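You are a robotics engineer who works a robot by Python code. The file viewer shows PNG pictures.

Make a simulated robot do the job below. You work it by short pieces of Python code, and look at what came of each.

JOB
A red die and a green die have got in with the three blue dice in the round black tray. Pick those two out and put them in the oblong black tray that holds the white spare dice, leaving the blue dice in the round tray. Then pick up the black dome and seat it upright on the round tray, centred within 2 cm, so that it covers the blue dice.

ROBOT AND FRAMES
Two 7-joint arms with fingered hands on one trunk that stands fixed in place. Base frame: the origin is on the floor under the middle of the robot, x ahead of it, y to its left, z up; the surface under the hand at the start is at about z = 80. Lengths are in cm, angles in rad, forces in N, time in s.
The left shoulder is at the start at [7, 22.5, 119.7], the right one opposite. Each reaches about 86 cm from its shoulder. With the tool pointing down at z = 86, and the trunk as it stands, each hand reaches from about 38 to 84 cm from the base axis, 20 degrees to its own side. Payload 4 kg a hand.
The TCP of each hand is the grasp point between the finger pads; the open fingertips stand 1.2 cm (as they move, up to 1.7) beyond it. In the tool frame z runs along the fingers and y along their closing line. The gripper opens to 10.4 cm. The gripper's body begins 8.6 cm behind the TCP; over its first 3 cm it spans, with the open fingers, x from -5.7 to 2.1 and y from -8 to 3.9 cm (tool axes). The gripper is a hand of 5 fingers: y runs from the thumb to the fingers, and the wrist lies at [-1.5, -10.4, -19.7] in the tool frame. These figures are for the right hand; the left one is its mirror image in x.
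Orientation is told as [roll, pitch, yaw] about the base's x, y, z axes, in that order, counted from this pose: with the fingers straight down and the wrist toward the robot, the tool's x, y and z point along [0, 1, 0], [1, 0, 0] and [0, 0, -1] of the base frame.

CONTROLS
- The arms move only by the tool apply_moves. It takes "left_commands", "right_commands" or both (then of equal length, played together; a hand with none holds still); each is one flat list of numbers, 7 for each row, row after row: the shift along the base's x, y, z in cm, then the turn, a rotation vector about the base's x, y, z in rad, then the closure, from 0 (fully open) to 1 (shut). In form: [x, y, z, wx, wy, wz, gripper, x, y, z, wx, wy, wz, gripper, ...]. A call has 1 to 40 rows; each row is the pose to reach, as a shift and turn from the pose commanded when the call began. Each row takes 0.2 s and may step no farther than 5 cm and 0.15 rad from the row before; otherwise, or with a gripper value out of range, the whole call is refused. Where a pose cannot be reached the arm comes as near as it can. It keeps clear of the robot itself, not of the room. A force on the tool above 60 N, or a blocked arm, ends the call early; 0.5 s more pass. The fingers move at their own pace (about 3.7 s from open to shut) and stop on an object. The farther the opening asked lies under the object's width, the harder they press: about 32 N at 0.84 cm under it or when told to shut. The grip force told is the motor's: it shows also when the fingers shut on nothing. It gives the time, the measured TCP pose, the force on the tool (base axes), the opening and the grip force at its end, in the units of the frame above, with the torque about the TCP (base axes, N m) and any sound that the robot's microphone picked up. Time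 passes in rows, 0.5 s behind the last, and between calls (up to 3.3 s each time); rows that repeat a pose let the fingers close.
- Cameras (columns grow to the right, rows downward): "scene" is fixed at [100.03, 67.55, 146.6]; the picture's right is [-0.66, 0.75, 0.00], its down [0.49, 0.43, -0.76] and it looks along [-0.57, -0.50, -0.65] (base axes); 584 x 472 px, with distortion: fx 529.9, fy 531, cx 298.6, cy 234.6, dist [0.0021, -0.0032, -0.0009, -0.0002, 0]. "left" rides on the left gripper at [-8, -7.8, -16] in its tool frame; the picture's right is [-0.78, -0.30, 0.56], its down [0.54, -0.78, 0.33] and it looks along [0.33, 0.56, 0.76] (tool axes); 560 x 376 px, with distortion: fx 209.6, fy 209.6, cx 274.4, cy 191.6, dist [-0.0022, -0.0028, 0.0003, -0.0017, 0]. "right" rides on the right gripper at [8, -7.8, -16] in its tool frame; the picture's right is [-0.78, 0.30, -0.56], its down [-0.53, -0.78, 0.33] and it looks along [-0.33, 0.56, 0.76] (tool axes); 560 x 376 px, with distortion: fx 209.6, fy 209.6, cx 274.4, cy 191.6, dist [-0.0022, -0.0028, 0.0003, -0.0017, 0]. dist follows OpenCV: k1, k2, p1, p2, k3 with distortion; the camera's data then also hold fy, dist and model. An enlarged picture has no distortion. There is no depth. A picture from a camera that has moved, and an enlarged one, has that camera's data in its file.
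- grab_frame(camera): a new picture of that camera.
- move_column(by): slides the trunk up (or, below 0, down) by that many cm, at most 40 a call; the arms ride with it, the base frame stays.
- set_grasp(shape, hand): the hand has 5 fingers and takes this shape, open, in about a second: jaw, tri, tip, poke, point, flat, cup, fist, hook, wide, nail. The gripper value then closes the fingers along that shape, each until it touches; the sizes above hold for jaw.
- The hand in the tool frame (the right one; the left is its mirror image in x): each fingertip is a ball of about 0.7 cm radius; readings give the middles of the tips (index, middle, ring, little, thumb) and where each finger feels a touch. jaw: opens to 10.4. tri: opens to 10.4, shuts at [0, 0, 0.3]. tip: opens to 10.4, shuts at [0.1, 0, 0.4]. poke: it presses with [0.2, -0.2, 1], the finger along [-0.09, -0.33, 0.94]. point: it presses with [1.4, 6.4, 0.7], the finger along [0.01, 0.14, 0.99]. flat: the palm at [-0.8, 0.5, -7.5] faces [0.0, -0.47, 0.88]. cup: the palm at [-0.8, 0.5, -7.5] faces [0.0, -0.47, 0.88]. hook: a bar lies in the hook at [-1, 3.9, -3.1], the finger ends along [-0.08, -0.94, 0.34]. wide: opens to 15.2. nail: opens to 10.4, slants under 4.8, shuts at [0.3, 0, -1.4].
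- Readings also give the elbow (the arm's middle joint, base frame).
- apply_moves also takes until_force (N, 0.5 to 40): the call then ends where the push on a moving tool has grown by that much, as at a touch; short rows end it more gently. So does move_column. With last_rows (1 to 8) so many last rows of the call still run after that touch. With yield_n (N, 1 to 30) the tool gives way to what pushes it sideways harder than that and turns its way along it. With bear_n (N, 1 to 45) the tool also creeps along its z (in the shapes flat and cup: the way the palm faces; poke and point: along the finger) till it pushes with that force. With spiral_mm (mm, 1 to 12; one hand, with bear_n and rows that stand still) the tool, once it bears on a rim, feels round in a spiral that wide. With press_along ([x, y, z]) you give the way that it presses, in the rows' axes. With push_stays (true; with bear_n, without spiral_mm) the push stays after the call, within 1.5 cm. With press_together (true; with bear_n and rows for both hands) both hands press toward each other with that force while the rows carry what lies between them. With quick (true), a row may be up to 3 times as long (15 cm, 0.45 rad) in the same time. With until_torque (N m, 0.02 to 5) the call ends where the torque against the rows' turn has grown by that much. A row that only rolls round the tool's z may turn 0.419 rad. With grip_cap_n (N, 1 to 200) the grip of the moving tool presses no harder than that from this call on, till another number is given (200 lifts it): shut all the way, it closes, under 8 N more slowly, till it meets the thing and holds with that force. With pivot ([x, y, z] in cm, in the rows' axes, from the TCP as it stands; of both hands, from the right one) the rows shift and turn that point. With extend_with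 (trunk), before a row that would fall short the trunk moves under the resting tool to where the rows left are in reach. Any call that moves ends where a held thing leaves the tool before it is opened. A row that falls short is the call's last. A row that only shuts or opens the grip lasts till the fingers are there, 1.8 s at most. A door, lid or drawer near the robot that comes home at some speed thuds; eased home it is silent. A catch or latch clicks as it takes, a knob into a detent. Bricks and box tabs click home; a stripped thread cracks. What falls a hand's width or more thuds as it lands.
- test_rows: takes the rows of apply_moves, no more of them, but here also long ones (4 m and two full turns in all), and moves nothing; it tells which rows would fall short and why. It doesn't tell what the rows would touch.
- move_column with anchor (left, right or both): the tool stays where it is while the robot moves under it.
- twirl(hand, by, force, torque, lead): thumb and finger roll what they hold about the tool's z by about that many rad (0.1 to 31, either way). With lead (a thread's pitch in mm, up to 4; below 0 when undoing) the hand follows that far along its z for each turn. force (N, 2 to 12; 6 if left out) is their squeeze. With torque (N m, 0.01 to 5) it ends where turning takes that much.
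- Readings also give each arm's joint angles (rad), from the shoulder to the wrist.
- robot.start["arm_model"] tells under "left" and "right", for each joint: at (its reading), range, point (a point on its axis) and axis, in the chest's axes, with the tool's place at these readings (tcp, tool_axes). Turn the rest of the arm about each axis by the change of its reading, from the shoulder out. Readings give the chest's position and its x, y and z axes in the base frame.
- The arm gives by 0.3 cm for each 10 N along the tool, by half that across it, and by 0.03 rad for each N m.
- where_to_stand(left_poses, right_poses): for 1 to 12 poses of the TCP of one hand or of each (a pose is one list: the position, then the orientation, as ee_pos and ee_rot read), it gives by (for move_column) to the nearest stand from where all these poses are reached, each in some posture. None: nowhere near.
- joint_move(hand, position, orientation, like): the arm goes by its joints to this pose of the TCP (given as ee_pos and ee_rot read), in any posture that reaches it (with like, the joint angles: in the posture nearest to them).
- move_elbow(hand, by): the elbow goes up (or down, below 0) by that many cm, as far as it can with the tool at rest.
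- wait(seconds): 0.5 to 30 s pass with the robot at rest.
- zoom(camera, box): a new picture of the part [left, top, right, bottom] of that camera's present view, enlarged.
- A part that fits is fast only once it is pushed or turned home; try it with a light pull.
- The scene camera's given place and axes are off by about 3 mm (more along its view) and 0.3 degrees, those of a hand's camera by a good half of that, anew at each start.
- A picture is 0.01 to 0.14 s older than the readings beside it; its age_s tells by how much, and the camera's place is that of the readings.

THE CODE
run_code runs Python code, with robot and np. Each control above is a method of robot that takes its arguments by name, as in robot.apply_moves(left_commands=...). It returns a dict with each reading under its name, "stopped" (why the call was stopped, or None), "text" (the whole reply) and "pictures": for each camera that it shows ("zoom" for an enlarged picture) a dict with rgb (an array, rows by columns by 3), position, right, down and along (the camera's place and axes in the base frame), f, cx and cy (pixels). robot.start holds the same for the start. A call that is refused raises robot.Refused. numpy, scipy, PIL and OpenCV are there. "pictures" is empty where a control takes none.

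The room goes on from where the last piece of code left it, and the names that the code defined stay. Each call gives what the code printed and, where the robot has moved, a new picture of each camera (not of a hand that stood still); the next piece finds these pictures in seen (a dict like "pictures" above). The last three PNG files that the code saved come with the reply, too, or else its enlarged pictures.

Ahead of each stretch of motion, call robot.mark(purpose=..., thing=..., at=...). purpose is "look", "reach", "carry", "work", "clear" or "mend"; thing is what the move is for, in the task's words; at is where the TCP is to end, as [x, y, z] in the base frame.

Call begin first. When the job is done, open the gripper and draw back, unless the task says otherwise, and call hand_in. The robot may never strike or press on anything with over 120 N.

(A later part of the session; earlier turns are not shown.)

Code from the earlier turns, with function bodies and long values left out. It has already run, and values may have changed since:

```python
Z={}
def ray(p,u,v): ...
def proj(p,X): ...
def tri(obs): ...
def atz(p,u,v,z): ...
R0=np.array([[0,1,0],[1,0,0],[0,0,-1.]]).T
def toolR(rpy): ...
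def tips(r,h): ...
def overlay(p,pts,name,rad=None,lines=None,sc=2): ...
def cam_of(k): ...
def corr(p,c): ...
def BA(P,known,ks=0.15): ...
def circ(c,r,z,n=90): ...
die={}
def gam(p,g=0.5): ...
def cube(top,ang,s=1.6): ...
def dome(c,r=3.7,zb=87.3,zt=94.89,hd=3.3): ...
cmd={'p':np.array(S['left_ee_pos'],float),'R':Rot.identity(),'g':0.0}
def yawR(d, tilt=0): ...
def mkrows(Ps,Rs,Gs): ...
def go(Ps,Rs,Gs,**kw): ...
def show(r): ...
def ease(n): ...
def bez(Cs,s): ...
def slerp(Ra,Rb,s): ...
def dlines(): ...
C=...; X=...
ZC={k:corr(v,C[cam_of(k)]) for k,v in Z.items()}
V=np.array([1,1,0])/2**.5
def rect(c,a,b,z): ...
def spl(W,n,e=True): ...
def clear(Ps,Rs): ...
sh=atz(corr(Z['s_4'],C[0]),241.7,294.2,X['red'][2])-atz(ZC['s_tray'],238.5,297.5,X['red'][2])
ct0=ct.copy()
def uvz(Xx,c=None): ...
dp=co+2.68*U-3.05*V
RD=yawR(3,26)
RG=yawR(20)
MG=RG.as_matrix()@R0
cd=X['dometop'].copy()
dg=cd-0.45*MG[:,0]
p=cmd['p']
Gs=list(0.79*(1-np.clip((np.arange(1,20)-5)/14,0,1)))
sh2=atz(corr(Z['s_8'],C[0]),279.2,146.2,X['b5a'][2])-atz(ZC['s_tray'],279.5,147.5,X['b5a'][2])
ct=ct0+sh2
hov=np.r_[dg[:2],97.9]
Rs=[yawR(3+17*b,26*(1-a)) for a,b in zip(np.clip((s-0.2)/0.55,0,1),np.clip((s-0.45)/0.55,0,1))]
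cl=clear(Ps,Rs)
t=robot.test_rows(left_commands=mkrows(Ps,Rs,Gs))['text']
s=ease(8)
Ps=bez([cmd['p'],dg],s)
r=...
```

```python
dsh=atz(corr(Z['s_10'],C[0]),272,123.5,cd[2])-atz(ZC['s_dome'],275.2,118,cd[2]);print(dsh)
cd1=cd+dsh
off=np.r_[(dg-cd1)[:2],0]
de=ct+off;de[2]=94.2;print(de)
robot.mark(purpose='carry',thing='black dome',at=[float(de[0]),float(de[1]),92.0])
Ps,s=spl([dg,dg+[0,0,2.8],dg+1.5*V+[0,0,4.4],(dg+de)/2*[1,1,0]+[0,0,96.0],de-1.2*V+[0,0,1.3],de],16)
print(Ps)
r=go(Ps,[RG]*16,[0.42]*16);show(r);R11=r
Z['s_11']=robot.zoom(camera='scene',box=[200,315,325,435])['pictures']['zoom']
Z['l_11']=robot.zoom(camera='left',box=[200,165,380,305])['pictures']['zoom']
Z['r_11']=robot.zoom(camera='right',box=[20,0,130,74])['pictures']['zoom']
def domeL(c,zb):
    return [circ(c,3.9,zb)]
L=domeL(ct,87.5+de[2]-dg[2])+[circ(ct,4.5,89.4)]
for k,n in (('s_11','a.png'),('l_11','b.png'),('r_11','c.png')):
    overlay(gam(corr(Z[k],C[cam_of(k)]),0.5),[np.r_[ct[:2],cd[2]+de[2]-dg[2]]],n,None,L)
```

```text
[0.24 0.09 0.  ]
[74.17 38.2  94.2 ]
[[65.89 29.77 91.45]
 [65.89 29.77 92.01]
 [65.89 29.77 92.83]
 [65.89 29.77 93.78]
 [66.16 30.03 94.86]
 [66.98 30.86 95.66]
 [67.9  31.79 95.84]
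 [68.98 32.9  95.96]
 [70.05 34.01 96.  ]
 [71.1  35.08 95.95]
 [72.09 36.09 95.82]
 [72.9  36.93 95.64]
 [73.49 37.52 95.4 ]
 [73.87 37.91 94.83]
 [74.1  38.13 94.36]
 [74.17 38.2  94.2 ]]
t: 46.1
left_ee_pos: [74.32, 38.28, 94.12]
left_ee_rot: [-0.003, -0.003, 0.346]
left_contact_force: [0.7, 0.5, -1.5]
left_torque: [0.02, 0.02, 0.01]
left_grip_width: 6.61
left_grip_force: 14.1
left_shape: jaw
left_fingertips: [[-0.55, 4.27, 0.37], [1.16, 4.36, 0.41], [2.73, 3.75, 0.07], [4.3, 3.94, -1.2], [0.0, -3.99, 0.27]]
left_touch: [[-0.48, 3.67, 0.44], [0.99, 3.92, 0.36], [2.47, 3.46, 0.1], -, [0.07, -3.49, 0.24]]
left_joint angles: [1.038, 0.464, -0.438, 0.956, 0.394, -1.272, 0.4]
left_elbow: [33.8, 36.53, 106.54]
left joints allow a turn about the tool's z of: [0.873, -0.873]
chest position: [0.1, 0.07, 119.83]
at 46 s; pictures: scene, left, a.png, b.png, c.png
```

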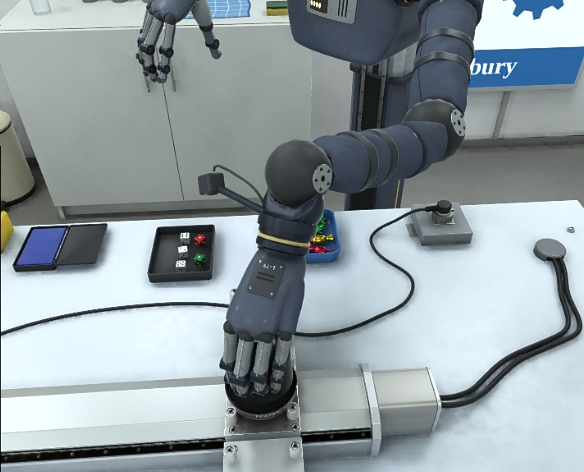

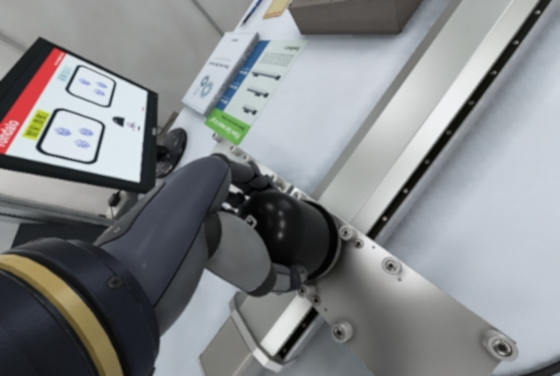

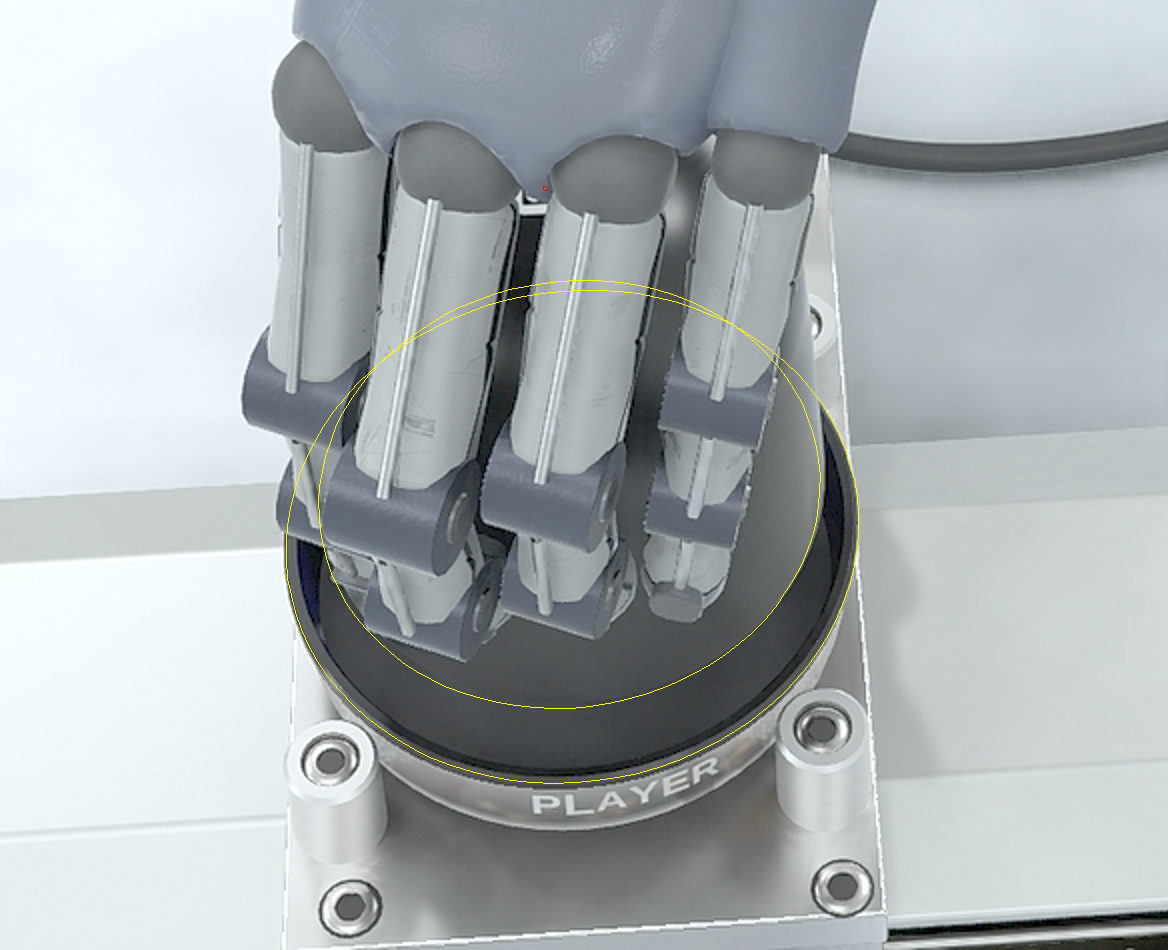

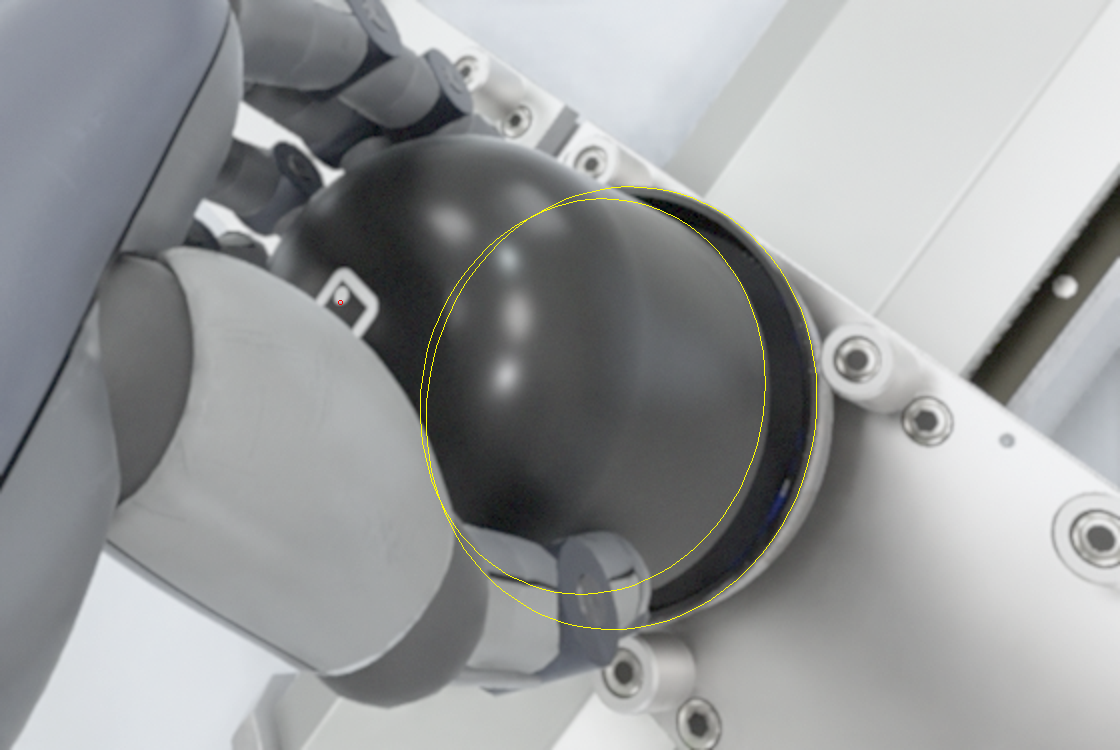

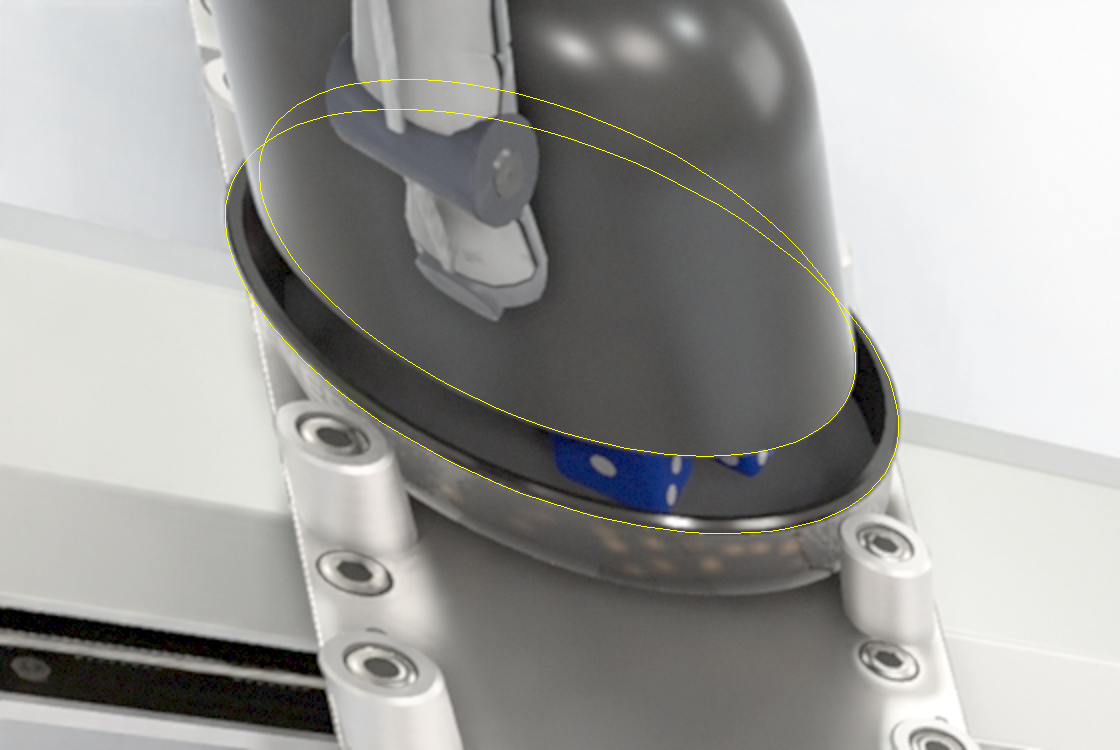

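```python
Ps=[np.r_[de[:2],z] for z in (93.85,93.4,92.95,92.55,92.25,92.0,91.8,91.65,91.5)]
r=go(Ps,[RG]*len(Ps),[0.42]*len(Ps),until_force=3.5);show(r);R12=r
Z['s_12']=robot.zoom(camera='scene',box=[200,315,325,435])['pictures']['zoom']
Z['l_12']=robot.zoom(camera='left',box=[200,165,380,305])['pictures']['zoom']
Z['r_12']=robot.zoom(camera='right',box=[20,0,130,74])['pictures']['zoom']
L=domeL(ct,88.12)
for k,n in (('s_12','a.png'),('l_12','b.png'),('r_12','c.png')):
    overlay(gam(corr(Z[k],C[cam_of(k)]),0.5),[],n,None,L)
```

```text
t: 48.7
left_ee_pos: [74.24, 38.19, 91.9]
left_ee_rot: [-0.003, -0.005, 0.346]
left_contact_force: [0.1, -0.5, 1.1]
left_torque: [-0.04, 0.01, -0.02]
left_grip_width: 6.61
left_grip_force: 14.3
left_shape: jaw
left_fingertips: [[-0.55, 4.27, 0.37], [1.16, 4.36, 0.41], [2.73, 3.75, 0.07], [4.3, 3.94, -1.2], [0.0, -3.99, 0.27]]
left_touch: [[-0.53, 3.72, 0.38], [1.01, 3.92, 0.41], [2.45, 3.35, 0.13], -, [0.15, -3.6, 0.35]]
left_joint angles: [1.009, 0.456, -0.438, 0.93, 0.384, -1.22, 0.403]
left_elbow: [33.53, 36.04, 105.38]
left joints allow a turn about the tool's z of: [0.873, -0.873]
chest position: [0.07, 0.05, 119.83]
stopped in row 9 (left hand): the force on the tool changed by as much as was asked; the commanded pose now lies on the row's line, as far along as the tool got
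at 49 s; pictures: scene, left, a.png, b.png, c.png
```

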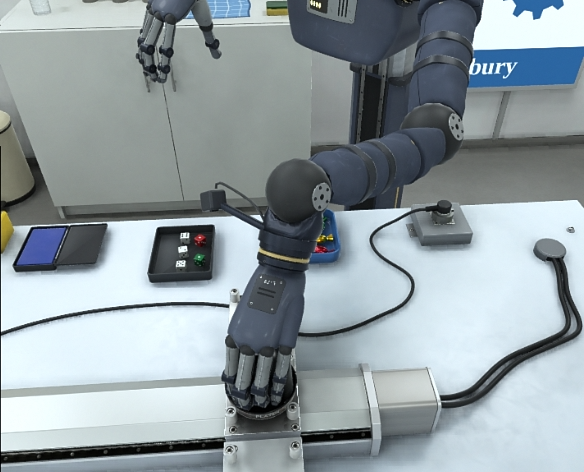

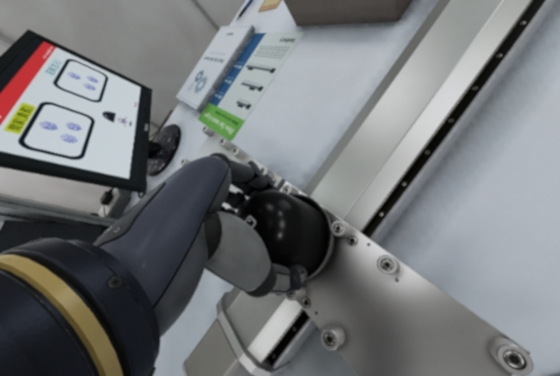

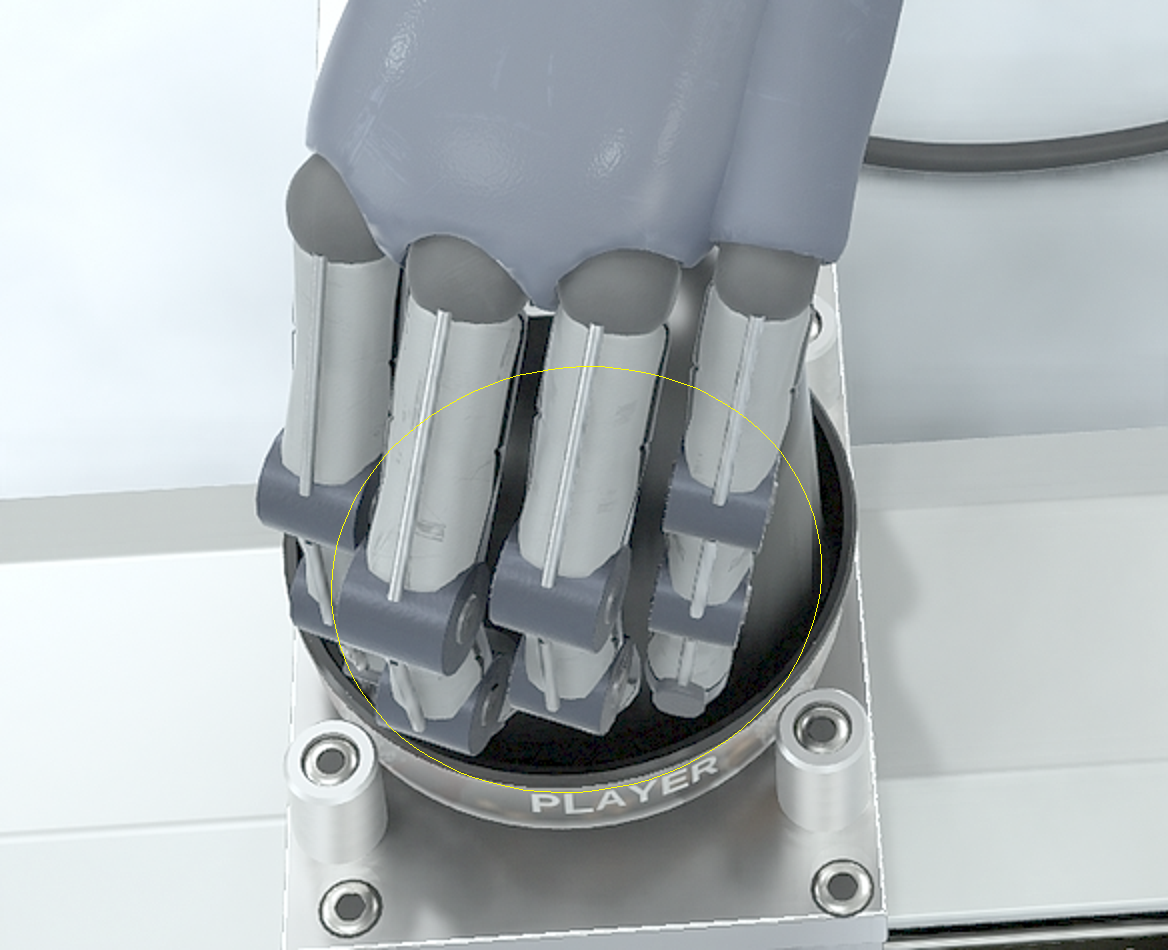

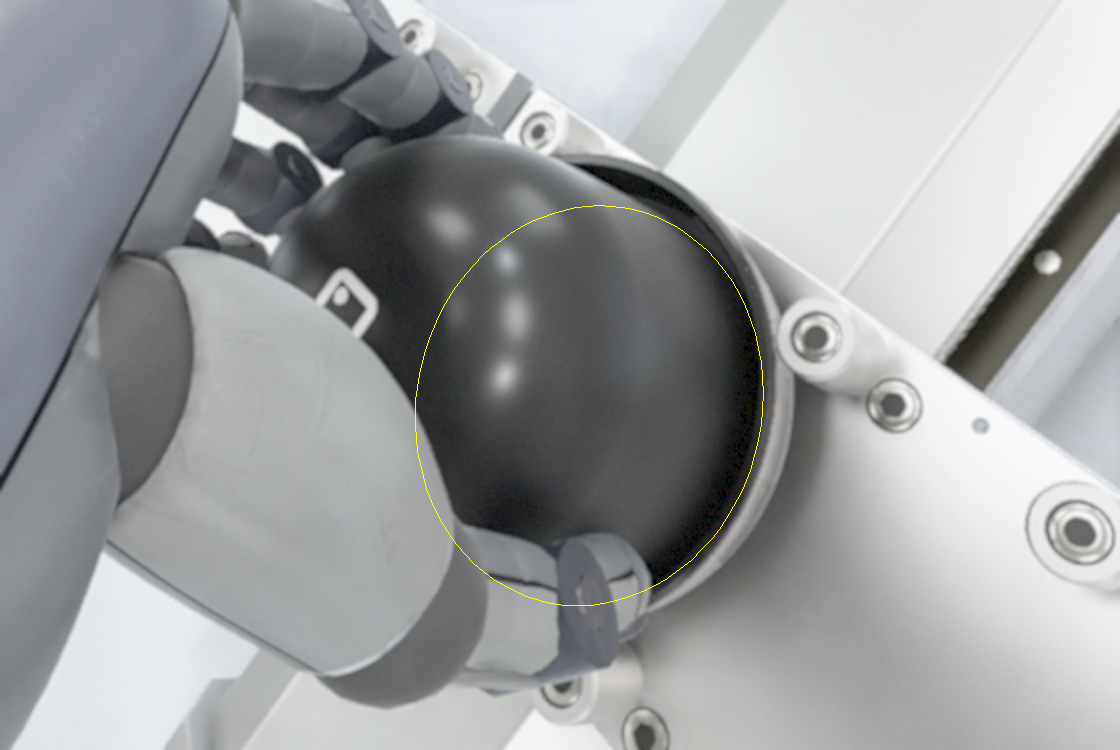

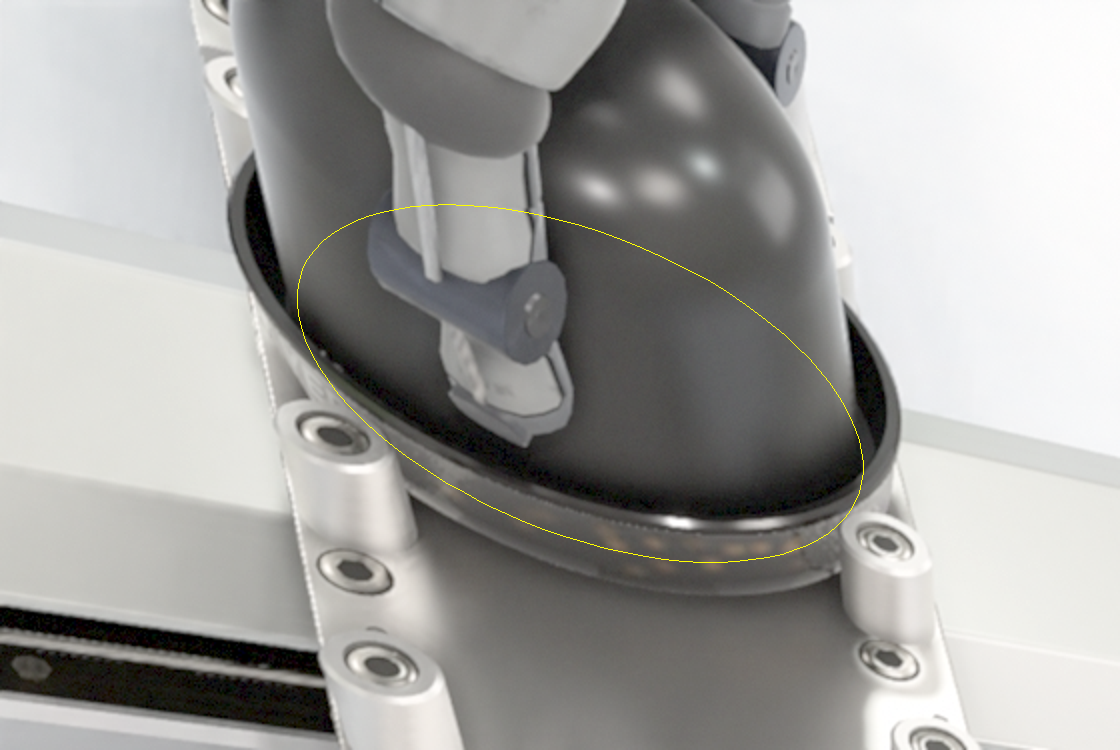

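```python
cmd.update(p=np.r_[de[:2],91.9],R=RG)
p=cmd['p'];end=np.array([58,40,106.])
Ps,s=spl([p,p+[0,0,6],p+[-4,0.3,11],end],13)
t=robot.test_rows(left_commands=mkrows(Ps,[RG]*13,[0]*13))['text'];print(t);assert t.startswith('every')
robot.mark(purpose='clear',thing='black dome',at=[float(a) for a in end])
r=go([p],[RG],[0.0]);show(r)
if r['left_grip_width']>9.3:
    r=go(Ps,[RG]*13,[0]*13);show(r)
Z['s_13']=robot.zoom(camera='scene',box=[200,315,325,435])['pictures']['zoom']
Z['s_13b']=robot.zoom(camera='scene',box=[130,205,235,295])['pictures']['zoom']
pl=robot.grab_frame(camera='left')['pictures']['left'];uv=proj(pl,np.r_[ct[:2],91.5])[0]
Z['l_13']=robot.zoom(camera='left',box=[int(uv[0]-60),int(uv[1]-42),int(uv[0]+60),int(uv[1]+42)])['pictures']['zoom']
```

```text
every row is in reach
left fingertips at the last pose, as now bent (base frame): [[62.1, 41.0, 105.5], [61.7, 42.5, 105.5], [60.6, 43.9, 105.9], [60.2, 45.4, 107.1], [54.2, 38.7, 105.6]]
t: 50.6
left_ee_pos: [74.25, 38.19, 91.85]
left_ee_rot: [-0.003, -0.005, 0.346]
left_contact_force: [-0.4, -1.2, 0.0]
left_mean force: [0.14, -0.04, 0.27]
left_torque: [0.03, 0.01, 0.0]
left_grip_width: 9.8
left_grip_force: 0.1
left_shape: jaw
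left_fingertips: [[-0.66, 5.8, 0.28], [1.07, 5.91, 0.42], [2.8, 5.95, 0.04], [4.3, 5.68, -1.89], [-0.01, -5.98, 0.08]]
left_joint angles: [1.009, 0.456, -0.438, 0.93, 0.386, -1.22, 0.403]
left_elbow: [33.53, 36.04, 105.38]
left joints allow a turn about the tool's z of: [0.873, -0.873]
chest position: [0.09, 0.06, 119.83]
t: 53.5
left_ee_pos: [58.01, 39.95, 105.85]
left_ee_rot: [-0.003, -0.006, 0.346]
left_contact_force: [-0.2, -0.1, -0.3]
left_torque: [0.02, 0.01, 0.01]
left_grip_width: 9.81
left_grip_force: 0.1
left_shape: jaw
left_fingertips: [[-0.66, 5.8, 0.28], [1.07, 5.91, 0.42], [2.8, 5.95, 0.04], [4.3, 5.68, -1.89], [-0.01, -5.98, 0.08]]
left_joint angles: [0.81, 0.768, -0.204, 1.768, 0.599, -1.81, 0.525]
left_elbow: [25.61, 45.18, 104.5]
left joints allow a turn about the tool's z of: [2.094, -2.443]
chest position: [0.01, 0.15, 119.7]
at 54 s; pictures: scene, left, 119_zoom.png, 120_zoom.png, 122_zoom.png
```

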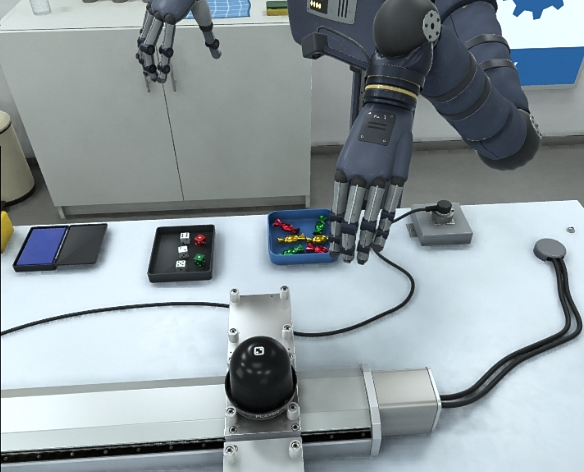

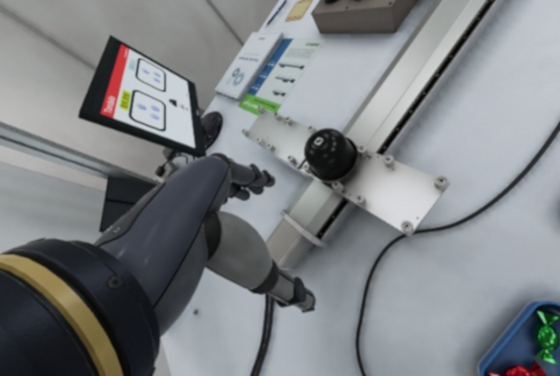

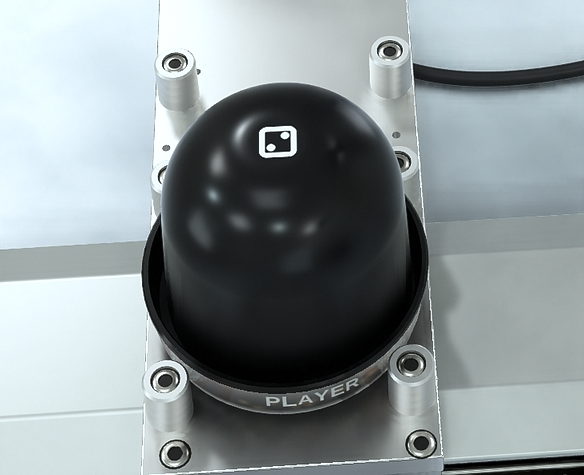

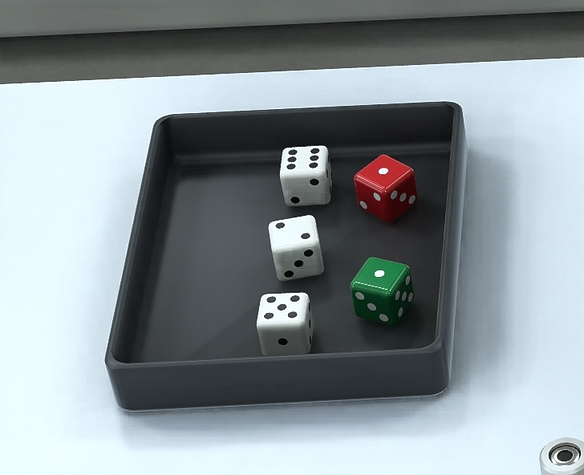

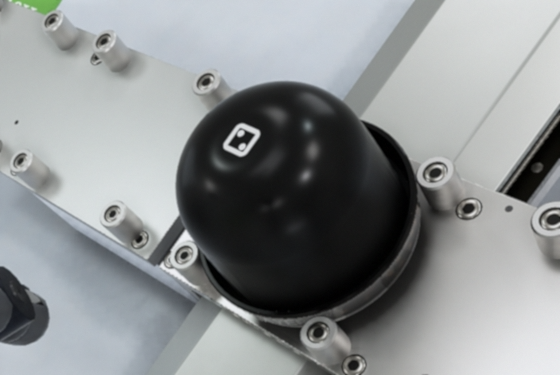

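```python
T,e=tri([(corr(Z['s_13'],C[0]),278,141.5),(corr(Z['l_13'],C[1]),241.5,140)])
print(T,e,ct,np.linalg.norm((T-ct)[:2]))
```

```text
[74.17 38.64 95.41] [0.04, 0.04] [74.26 38.72 89.24] 0.11692298769098708
at 54 s; pictures: none, as the robot has not moved
```

Request:
hand_in()

```text
Handed in.
```

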